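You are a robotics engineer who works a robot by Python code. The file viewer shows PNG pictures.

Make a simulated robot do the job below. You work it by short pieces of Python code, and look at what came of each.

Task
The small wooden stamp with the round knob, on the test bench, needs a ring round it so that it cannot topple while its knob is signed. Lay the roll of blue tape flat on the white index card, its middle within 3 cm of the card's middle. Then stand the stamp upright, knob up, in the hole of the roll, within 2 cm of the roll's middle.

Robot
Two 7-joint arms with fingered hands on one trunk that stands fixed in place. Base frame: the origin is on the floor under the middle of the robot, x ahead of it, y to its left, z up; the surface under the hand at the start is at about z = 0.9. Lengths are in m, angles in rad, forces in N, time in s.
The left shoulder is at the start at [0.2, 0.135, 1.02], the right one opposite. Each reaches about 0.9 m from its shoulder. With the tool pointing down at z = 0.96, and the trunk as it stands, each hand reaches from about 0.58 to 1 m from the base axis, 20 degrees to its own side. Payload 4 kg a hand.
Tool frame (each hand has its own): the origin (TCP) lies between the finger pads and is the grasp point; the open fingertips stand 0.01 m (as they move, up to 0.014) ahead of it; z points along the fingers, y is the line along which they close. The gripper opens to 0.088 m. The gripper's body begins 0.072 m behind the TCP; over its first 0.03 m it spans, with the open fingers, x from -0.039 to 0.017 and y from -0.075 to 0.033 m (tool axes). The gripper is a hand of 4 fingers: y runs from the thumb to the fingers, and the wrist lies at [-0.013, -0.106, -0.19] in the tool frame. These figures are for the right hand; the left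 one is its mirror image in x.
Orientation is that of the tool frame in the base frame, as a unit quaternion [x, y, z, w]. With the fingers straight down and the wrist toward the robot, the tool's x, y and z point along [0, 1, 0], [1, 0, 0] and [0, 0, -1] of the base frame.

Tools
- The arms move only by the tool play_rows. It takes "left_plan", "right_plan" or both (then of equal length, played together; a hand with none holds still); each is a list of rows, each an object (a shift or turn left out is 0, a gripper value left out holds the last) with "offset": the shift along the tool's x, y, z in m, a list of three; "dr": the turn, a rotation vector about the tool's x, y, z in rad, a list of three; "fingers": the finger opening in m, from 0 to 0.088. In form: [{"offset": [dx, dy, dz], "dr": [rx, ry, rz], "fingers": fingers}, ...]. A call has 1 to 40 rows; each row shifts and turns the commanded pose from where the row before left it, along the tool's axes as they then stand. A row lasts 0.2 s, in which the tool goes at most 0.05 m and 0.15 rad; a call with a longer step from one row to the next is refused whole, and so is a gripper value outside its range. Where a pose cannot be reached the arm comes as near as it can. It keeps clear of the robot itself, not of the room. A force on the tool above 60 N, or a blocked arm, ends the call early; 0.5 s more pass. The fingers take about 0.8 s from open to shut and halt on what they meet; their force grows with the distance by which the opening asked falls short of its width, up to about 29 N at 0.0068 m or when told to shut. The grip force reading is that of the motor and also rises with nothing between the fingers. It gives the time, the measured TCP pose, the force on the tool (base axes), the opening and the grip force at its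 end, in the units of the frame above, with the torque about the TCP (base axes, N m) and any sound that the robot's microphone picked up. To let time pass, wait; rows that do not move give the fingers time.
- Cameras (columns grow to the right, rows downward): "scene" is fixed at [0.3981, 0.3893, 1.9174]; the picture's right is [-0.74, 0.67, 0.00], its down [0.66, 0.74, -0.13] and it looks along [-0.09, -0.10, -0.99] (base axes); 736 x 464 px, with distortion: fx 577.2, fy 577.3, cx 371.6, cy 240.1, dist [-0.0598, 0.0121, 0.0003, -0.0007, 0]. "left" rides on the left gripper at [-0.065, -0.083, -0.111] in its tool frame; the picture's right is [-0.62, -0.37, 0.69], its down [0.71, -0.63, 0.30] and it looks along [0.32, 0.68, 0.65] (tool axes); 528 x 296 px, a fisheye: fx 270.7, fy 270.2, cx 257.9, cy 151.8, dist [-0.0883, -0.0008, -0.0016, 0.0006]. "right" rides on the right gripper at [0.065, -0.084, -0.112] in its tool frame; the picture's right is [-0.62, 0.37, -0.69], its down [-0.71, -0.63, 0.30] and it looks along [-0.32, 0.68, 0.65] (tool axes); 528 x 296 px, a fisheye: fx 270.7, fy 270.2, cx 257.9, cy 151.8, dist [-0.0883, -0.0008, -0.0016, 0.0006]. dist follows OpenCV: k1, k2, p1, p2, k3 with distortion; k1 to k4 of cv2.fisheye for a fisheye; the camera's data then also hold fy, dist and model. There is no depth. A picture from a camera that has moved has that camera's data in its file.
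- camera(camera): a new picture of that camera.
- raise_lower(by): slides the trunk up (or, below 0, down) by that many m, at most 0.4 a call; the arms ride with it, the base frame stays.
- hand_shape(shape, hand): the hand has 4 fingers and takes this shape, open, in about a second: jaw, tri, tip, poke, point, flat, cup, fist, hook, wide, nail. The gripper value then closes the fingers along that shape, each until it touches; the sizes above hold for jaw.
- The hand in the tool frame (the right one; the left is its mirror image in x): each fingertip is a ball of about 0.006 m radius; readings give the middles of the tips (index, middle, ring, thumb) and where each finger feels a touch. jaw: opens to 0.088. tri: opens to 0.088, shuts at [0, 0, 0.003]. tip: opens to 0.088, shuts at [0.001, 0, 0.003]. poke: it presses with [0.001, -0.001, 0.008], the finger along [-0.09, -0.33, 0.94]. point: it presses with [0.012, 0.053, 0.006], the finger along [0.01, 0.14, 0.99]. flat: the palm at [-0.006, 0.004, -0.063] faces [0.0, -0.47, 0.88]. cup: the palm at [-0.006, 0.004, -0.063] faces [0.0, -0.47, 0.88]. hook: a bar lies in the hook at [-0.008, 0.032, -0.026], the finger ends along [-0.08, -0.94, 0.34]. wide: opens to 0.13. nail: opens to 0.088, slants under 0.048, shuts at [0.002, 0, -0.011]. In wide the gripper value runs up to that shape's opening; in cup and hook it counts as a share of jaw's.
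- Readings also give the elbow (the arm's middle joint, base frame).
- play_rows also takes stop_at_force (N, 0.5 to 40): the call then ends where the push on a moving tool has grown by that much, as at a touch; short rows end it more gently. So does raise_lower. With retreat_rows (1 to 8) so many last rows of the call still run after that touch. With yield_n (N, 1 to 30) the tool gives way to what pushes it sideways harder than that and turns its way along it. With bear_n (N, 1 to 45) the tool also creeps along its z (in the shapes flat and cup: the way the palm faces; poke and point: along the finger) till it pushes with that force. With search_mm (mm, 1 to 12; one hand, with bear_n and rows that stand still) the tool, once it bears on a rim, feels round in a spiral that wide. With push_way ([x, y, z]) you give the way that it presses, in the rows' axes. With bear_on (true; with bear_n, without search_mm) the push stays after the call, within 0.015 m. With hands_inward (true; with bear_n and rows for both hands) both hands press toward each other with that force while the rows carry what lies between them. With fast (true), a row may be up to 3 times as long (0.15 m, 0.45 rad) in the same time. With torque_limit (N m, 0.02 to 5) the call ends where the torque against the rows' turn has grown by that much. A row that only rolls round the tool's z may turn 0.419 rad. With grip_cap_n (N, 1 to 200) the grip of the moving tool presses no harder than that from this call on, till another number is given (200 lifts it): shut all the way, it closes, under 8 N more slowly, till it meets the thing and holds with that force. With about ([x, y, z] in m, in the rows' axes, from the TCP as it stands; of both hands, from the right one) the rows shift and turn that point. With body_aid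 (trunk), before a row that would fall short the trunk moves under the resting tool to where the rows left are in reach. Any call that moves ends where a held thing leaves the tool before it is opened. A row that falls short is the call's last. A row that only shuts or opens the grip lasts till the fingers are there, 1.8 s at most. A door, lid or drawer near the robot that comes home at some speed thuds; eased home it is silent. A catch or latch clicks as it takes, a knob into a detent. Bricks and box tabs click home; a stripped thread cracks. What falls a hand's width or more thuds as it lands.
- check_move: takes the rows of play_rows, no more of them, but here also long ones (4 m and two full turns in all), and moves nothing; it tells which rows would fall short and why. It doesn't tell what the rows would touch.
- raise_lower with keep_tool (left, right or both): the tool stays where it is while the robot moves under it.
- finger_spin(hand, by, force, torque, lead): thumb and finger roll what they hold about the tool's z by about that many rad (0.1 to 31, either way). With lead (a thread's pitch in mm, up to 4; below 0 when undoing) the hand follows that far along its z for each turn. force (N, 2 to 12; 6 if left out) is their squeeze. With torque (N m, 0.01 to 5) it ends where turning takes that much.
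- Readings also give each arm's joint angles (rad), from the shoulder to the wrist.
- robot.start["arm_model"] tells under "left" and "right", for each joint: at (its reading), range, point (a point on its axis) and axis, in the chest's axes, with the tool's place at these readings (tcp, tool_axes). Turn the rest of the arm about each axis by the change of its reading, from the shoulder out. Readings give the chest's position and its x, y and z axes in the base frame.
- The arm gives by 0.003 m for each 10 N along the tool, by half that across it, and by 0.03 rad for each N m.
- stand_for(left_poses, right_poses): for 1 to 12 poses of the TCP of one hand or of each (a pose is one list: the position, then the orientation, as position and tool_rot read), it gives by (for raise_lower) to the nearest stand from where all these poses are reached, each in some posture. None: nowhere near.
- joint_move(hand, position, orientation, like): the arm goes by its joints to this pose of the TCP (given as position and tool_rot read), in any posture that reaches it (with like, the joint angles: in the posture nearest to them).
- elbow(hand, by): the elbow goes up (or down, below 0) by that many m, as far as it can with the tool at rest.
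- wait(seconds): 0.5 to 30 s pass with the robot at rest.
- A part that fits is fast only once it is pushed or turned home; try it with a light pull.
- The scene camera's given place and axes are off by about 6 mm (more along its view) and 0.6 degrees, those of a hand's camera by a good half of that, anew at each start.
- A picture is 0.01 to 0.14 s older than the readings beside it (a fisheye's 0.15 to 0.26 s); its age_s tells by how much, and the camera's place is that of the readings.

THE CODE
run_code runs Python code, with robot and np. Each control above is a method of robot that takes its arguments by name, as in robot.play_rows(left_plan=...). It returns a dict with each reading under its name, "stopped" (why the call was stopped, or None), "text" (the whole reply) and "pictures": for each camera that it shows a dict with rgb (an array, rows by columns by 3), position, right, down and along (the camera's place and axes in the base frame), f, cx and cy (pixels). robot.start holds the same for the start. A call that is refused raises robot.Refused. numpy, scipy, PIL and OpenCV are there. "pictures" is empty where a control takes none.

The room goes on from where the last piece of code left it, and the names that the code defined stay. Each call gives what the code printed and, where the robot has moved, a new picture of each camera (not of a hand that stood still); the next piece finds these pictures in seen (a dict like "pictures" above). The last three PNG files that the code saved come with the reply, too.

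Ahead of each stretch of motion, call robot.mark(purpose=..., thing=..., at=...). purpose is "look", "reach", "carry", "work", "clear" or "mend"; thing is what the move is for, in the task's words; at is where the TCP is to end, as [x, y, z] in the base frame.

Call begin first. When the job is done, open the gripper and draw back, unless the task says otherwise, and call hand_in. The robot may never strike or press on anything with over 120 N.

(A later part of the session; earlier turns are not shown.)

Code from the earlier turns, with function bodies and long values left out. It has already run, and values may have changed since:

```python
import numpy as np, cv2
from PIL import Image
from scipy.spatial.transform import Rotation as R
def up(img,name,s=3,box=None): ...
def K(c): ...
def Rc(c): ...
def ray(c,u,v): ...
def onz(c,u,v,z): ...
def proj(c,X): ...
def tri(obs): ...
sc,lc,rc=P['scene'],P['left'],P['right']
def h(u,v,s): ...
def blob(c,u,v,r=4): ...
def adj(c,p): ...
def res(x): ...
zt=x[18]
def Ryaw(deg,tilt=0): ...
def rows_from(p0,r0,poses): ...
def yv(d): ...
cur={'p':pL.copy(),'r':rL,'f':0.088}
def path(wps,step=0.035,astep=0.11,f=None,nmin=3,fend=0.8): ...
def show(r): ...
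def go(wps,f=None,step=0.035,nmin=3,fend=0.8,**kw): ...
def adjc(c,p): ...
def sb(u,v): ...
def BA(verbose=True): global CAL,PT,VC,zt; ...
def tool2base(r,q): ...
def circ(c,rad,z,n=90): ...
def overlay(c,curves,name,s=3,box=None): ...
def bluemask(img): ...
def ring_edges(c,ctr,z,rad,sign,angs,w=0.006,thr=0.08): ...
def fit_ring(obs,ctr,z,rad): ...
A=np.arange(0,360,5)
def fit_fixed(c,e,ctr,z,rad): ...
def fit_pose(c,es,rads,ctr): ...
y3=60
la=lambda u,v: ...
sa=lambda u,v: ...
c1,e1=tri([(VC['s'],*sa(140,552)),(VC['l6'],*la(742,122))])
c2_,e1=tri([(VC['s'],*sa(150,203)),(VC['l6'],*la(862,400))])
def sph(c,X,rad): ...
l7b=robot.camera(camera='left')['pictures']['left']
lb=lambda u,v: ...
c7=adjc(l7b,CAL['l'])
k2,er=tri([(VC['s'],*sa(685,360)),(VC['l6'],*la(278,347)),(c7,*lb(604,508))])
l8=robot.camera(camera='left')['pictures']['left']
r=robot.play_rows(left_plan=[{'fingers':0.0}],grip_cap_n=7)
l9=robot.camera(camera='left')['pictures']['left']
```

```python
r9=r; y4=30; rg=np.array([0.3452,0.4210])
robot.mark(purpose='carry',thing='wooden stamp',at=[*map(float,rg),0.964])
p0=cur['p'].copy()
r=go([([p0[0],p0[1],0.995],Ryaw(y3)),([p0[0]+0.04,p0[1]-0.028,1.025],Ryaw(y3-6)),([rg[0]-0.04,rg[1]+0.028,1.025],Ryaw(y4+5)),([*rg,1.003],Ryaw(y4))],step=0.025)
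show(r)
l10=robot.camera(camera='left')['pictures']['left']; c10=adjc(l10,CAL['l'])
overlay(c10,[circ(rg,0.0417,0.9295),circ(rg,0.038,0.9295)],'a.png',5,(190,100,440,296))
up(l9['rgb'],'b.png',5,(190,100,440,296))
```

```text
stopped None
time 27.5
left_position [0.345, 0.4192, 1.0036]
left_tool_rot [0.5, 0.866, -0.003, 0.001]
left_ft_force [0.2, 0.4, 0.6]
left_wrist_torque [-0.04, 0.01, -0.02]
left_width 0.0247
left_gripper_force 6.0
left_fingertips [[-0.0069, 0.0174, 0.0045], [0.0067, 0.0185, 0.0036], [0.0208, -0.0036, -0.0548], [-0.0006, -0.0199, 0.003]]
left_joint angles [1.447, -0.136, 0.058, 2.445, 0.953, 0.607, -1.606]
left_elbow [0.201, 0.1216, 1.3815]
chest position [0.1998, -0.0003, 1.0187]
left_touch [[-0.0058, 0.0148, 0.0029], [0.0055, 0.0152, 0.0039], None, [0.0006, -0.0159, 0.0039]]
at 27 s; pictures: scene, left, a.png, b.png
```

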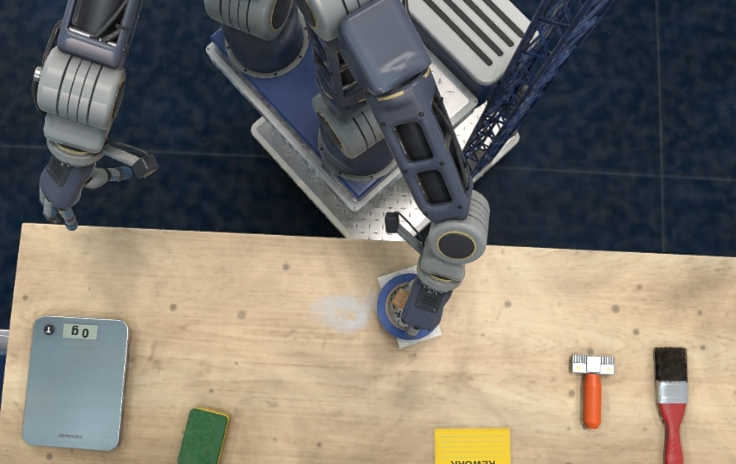

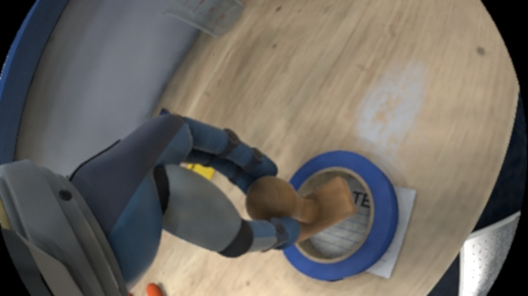

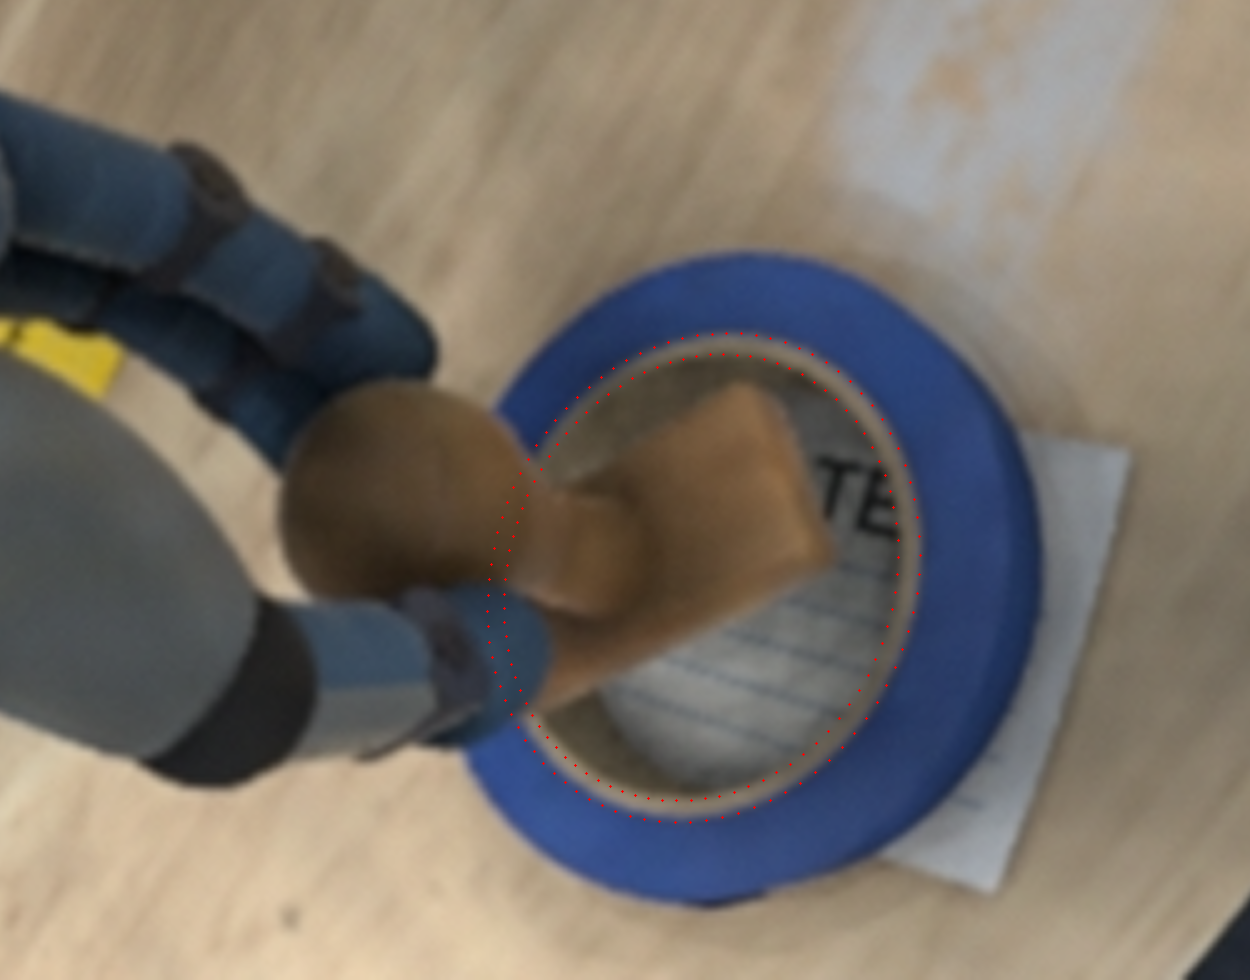

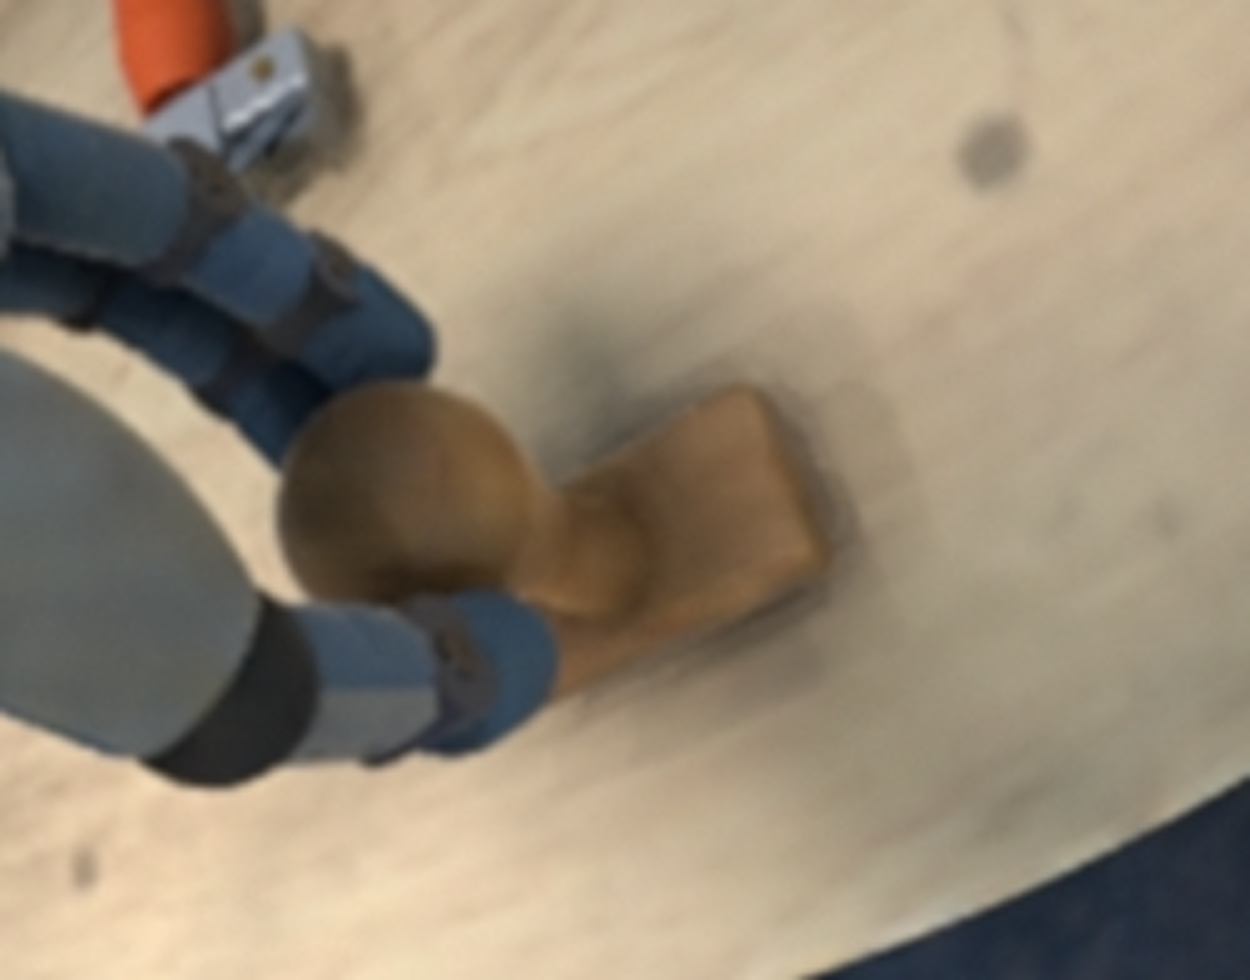

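```python
e10=ring_edges(c10,rg,0.9295,0.0417,1,A); f10=fit_fixed(c10,e10,rg,0.9295,0.0417); print(f10)
r=go([([rg[0],rg[1]+0.0003,0.9615],Ryaw(y4))],step=0.008,stop_at_force=3)
show(r)
l11=robot.camera(camera='left')['pictures']['left']; up(l11['rgb'],'a.png',5,(190,100,440,296))
```

```text
(array([0.3454, 0.42  , 0.0414]), np.float64(0.05752562401938749), 58)
stopped stopped in row 8 (left hand): the force on the tool changed by as much as was asked; the commanded pose now lies on the row's line, as far along as the tool got
time 30.0
left_position [0.3437, 0.4216, 0.9664]
left_tool_rot [0.499, 0.867, -0.004, 0.001]
left_ft_force [-0.1, -0.4, 0.7]
left_wrist_torque [-0.01, -0.01, 0.03]
left_width 0.0253
left_gripper_force 6.7
left_fingertips [[-0.0083, 0.0175, 0.0038], [0.0067, 0.0185, 0.0036], [0.0211, -0.0033, -0.055], [0.001, -0.0204, 0.0012]]
left_joint angles [1.414, -0.051, 0.028, 2.512, 1.154, 0.525, -1.845]
left_elbow [0.2034, 0.1529, 1.3787]
chest position [0.1998, -0.0003, 1.0187]
left_touch [[-0.006, 0.0143, 0.0042], [0.0048, 0.0143, 0.0032], None, [0.0009, -0.0162, 0.003]]
at 30 s; pictures: scene, left, a.png
```

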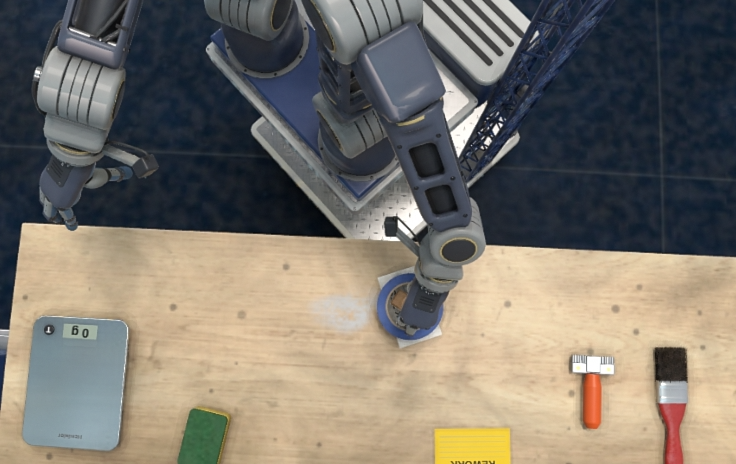

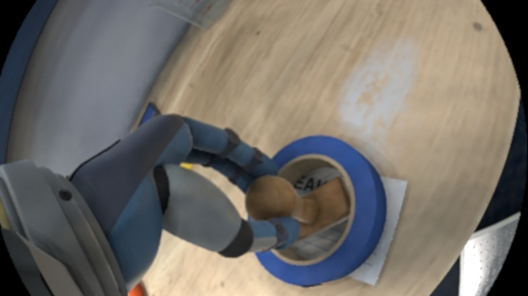

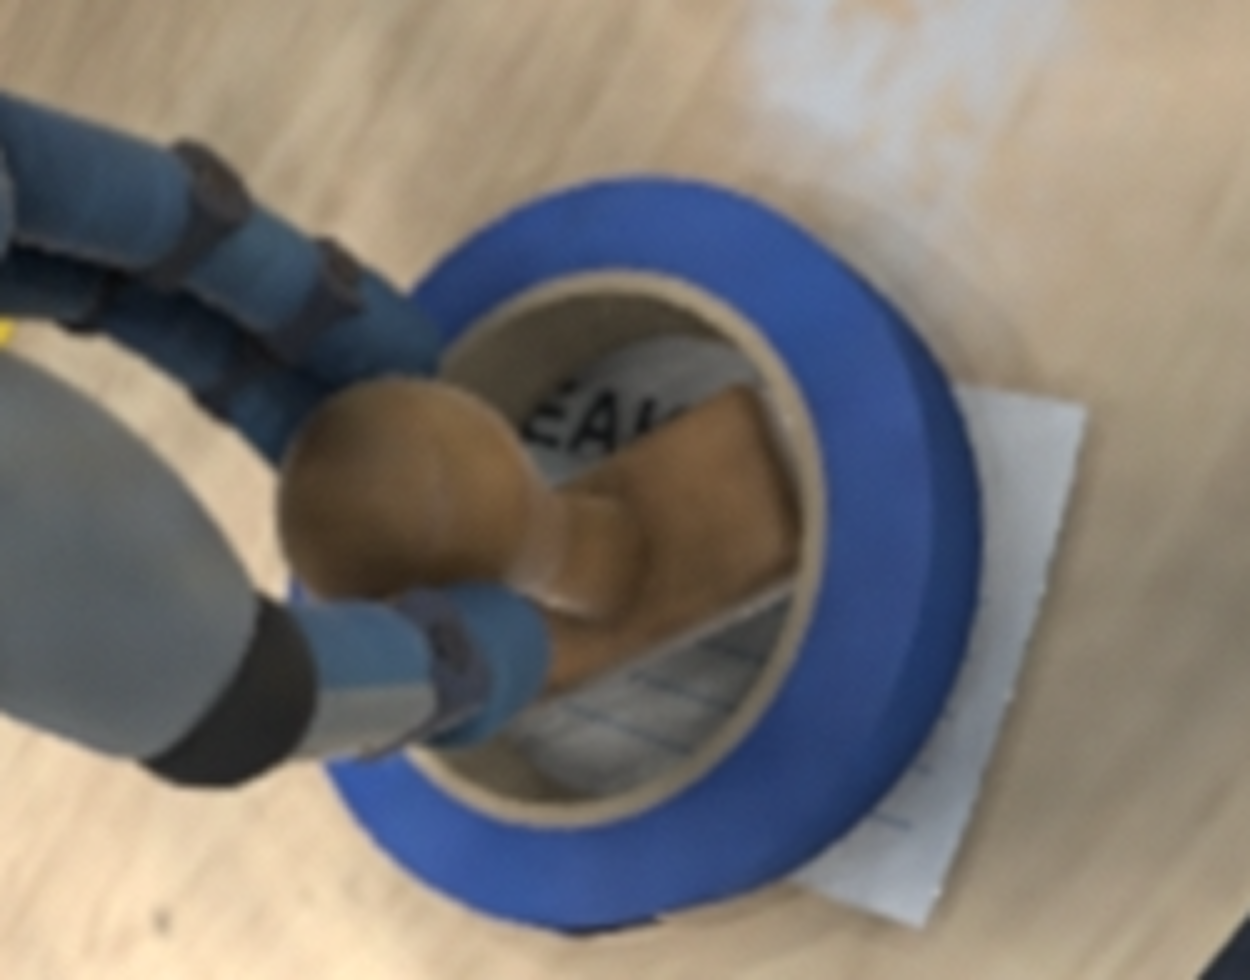

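```python
p0=cur['p'].copy()
endp=np.array([0.30,0.49,1.13])
robot.mark(purpose='clear',thing='wooden stamp',at=[*map(float,endp)])
r=robot.play_rows(left_plan=[{'fingers':0.036},{'fingers':0.07}]); cur['f']=0.07
show(r)
l12=robot.camera(camera='left')['pictures']['left']; up(l12['rgb'],'a.png',5,(190,100,440,296))
```

```text
stopped None
time 31.5
left_position [0.3436, 0.4216, 0.9661]
left_tool_rot [0.5, 0.866, -0.004, 0.001]
left_ft_force [0.6, -0.2, -0.4]
left_wrist_torque [0.01, 0.02, 0.0]
left_width 0.0706
left_gripper_force 0.0
left_fingertips [[-0.0071, 0.0399, 0.0029], [0.0073, 0.0404, 0.0029], [0.0202, -0.0062, -0.047], [0.0, -0.0417, 0.0038]]
left_joint angles [1.414, -0.051, 0.028, 2.513, 1.155, 0.525, -1.848]
left_elbow [0.2034, 0.1529, 1.3787]
chest position [0.1998, -0.0003, 1.0187]
at 32 s; pictures: scene, left, a.png
```

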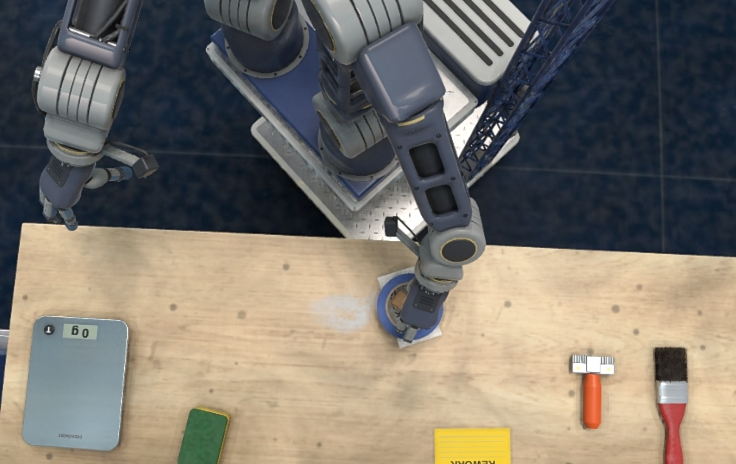

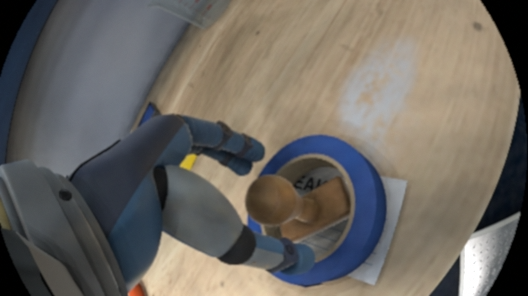

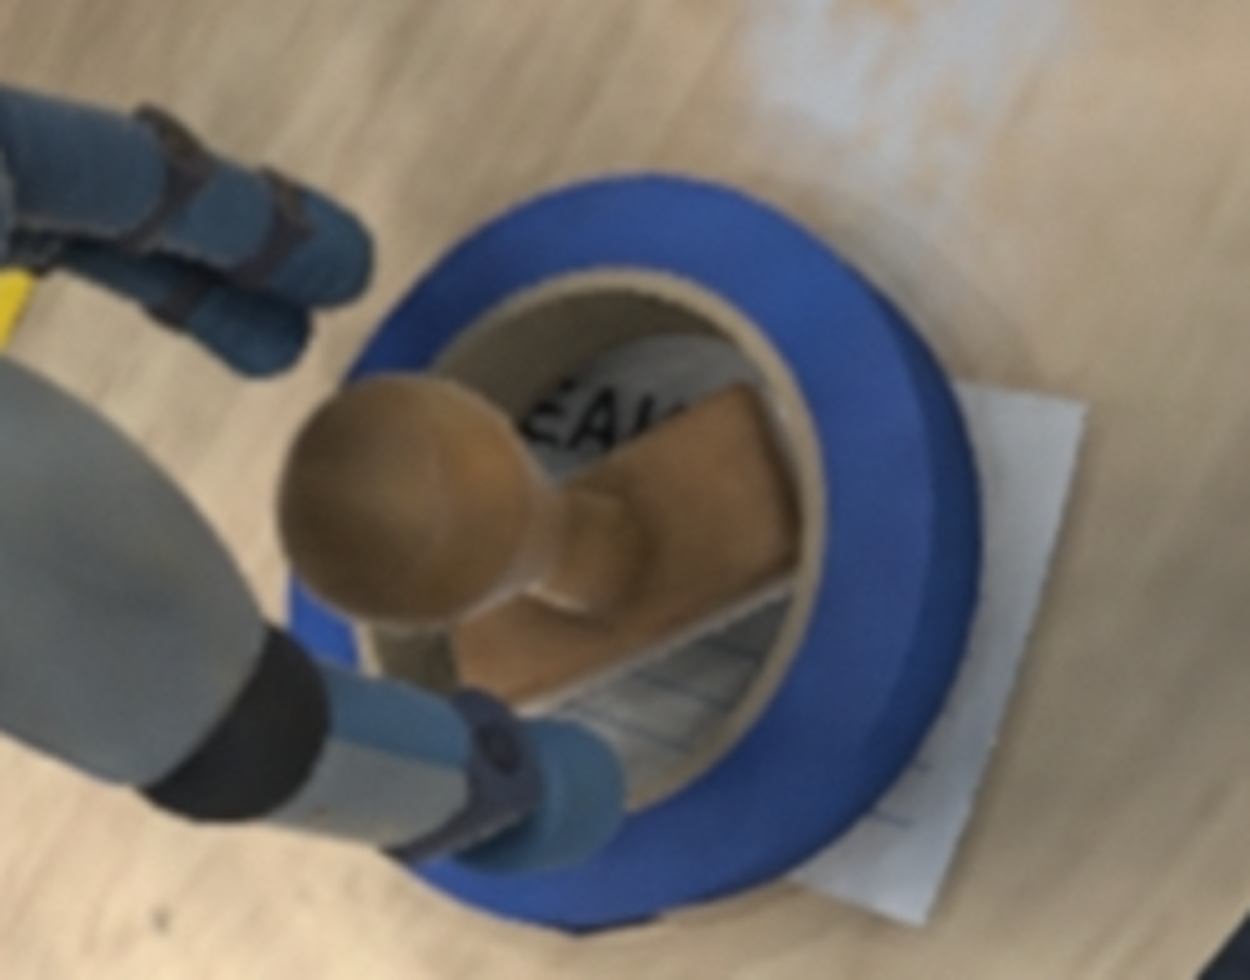

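```python
endp=np.array([0.28,0.48,1.13])
robot.mark(purpose='clear',thing='wooden stamp',at=[*map(float,endp)])
r=go([([p0[0],p0[1],1.03],Ryaw(y4)),(endp,Ryaw(42))],f=0.088,step=0.035)
show(r)
s4=robot.camera(camera='scene')['pictures']['scene']; l13=robot.camera(camera='left')['pictures']['left']
up(s4['rgb'],'a.png',8,(360,255,470,360)); up(l13['rgb'],'b.png',6,(320,90,470,240))
Image.fromarray(np.vstack([sc['rgb'][215:],s4['rgb'][215:]])).resize((1472,996)).save('c.png')
cs4=adjc(s4,CAL['s']); e=ring_edges(cs4,rg,0.9295,0.0417,1,A); rf=fit_fixed(cs4,e,rg,0.9295,0.0417); print('ring',rf)
```

```text
stopped None
time 33.6
left_position [0.2802, 0.4793, 1.1297]
left_tool_rot [0.408, 0.913, 0.001, 0.001]
left_ft_force [-0.2, -0.3, -0.2]
left_wrist_torque [-0.01, 0.02, 0.01]
left_width 0.0825
left_gripper_force 0.0
left_fingertips [[-0.0074, 0.0491, 0.0025], [0.0068, 0.05, 0.0032], [0.0202, -0.0062, -0.047], [0.0008, -0.0506, 0.0013]]
left_joint angles [1.548, -0.195, -0.045, 2.072, 0.613, 0.908, -1.161]
left_elbow [0.199, 0.1016, 1.3806]
chest position [0.1998, -0.0003, 1.0187]
ring (array([0.3449, 0.4206, 0.0417]), np.float64(0.07787931986566118), 72)
at 34 s; pictures: scene, left, a.png, b.png, c.png
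```

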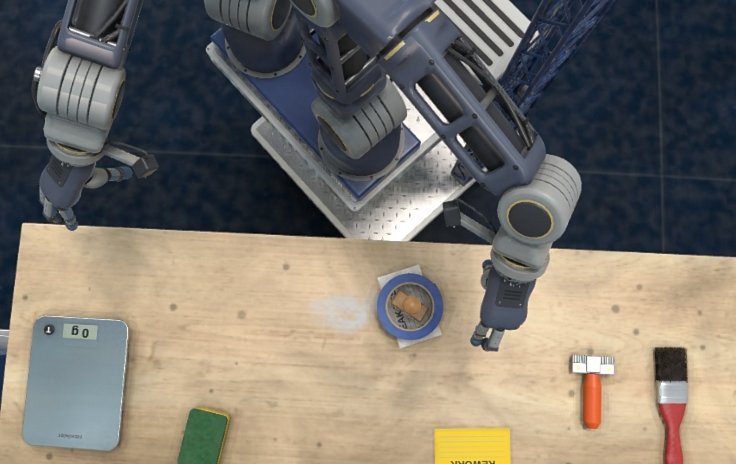

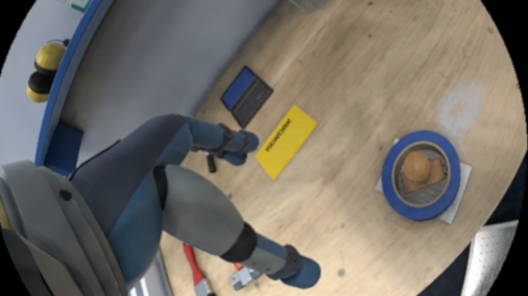

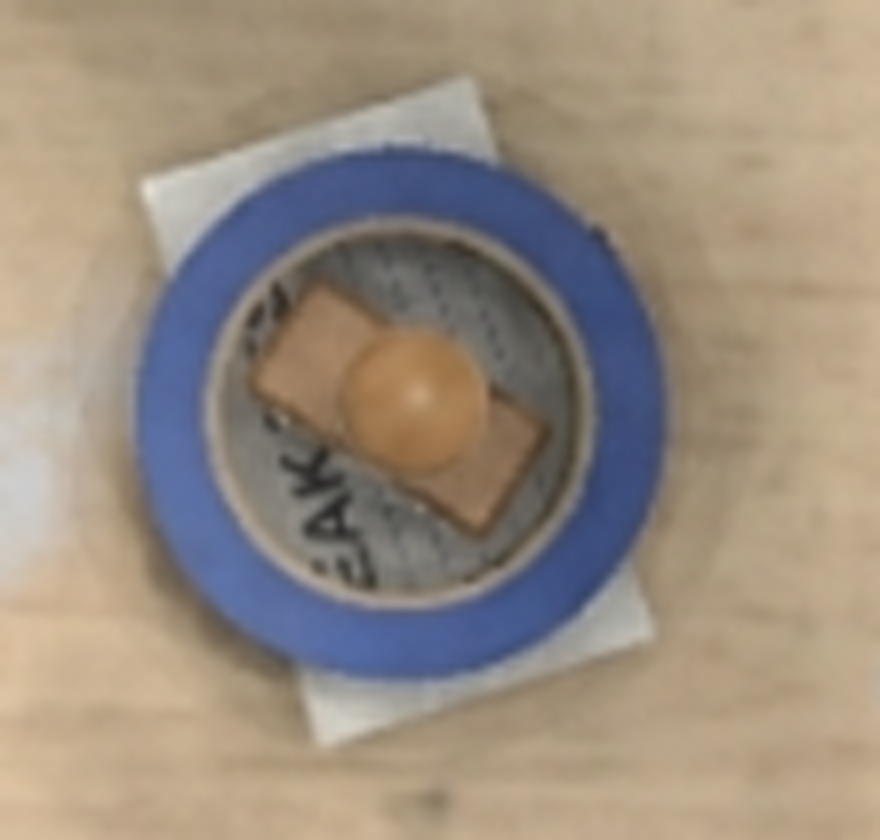

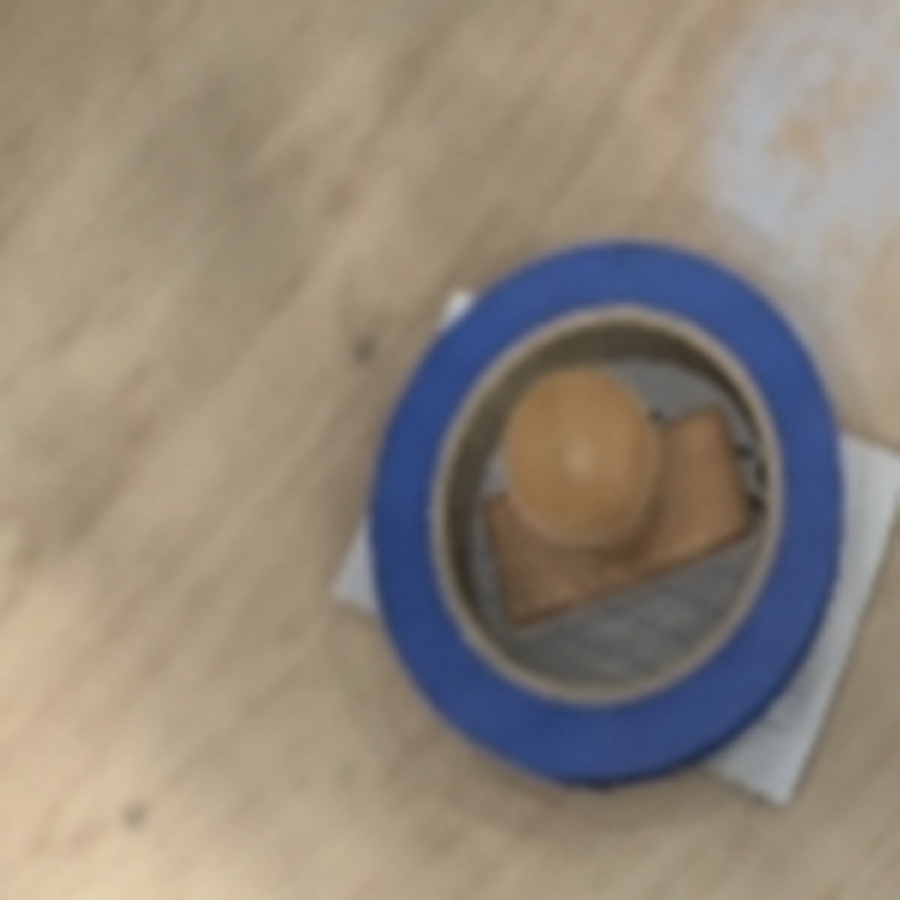

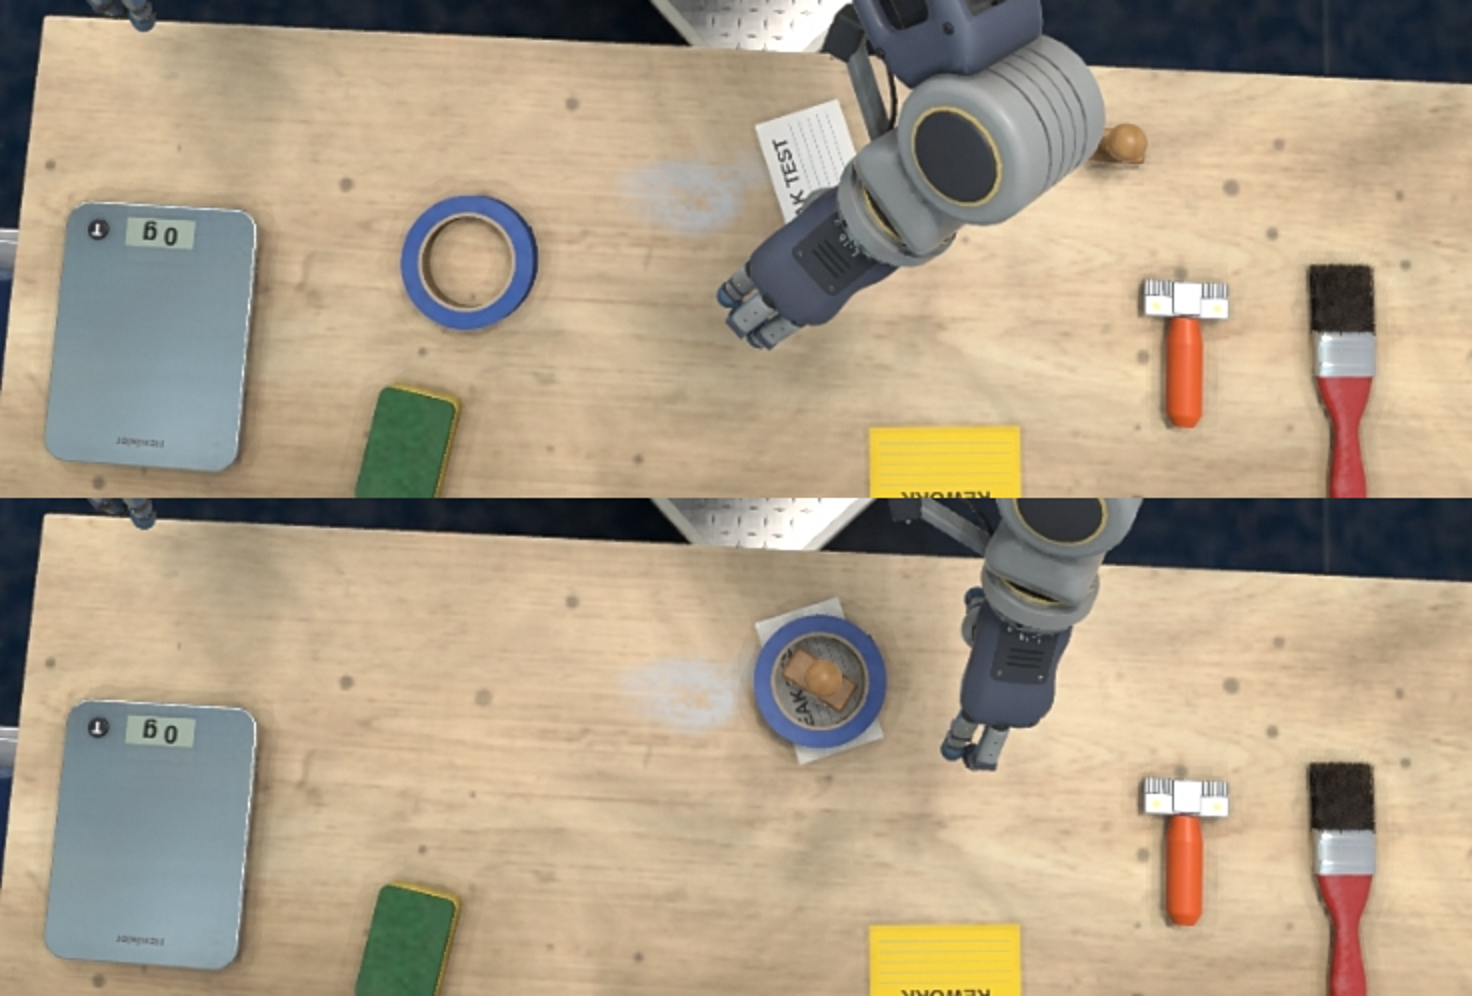

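```python
sq=lambda u,v:(360+(u+.5)/8-.5,255+(v+.5)/8-.5)
cd=np.mean([onz(cs4,*sq(u,v),0.904) for u,v in [(141,184),(468,75),(657,635),(321,748)]],0)
bs=np.mean([onz(cs4,*sq(u,v),0.919) for u,v in [(316,279),(249,386),(484,538),(552,429)]],0)
k,er=tri([(cs4,*sq(415,398)),(adjc(l13,CAL['l']),320+581.5/6-.5,90+456.5/6-.5)])
print('card',cd,'base',bs,'knob',k,er)
print('roll-card',np.linalg.norm(rf[0][:2]-cd[:2]),'stamp-roll',np.linalg.norm(bs[:2]-rf[0][:2]),'knob-base',np.linalg.norm(k[:2]-bs[:2]))
```

```text
card [0.3435 0.4205 0.904 ] base [0.3437 0.4204 0.919 ] knob [0.3427 0.4197 0.9675] [array([0.2, 0.1]), array([ 0.2, -0.1])]
roll-card 0.0014161196723027562 stamp-roll 0.0012855437797978082 knob-base 0.0011953325158329123
at 34 s; pictures: none, as the robot has not moved
```

Request:
hand_in()

```text
Handed in.
```

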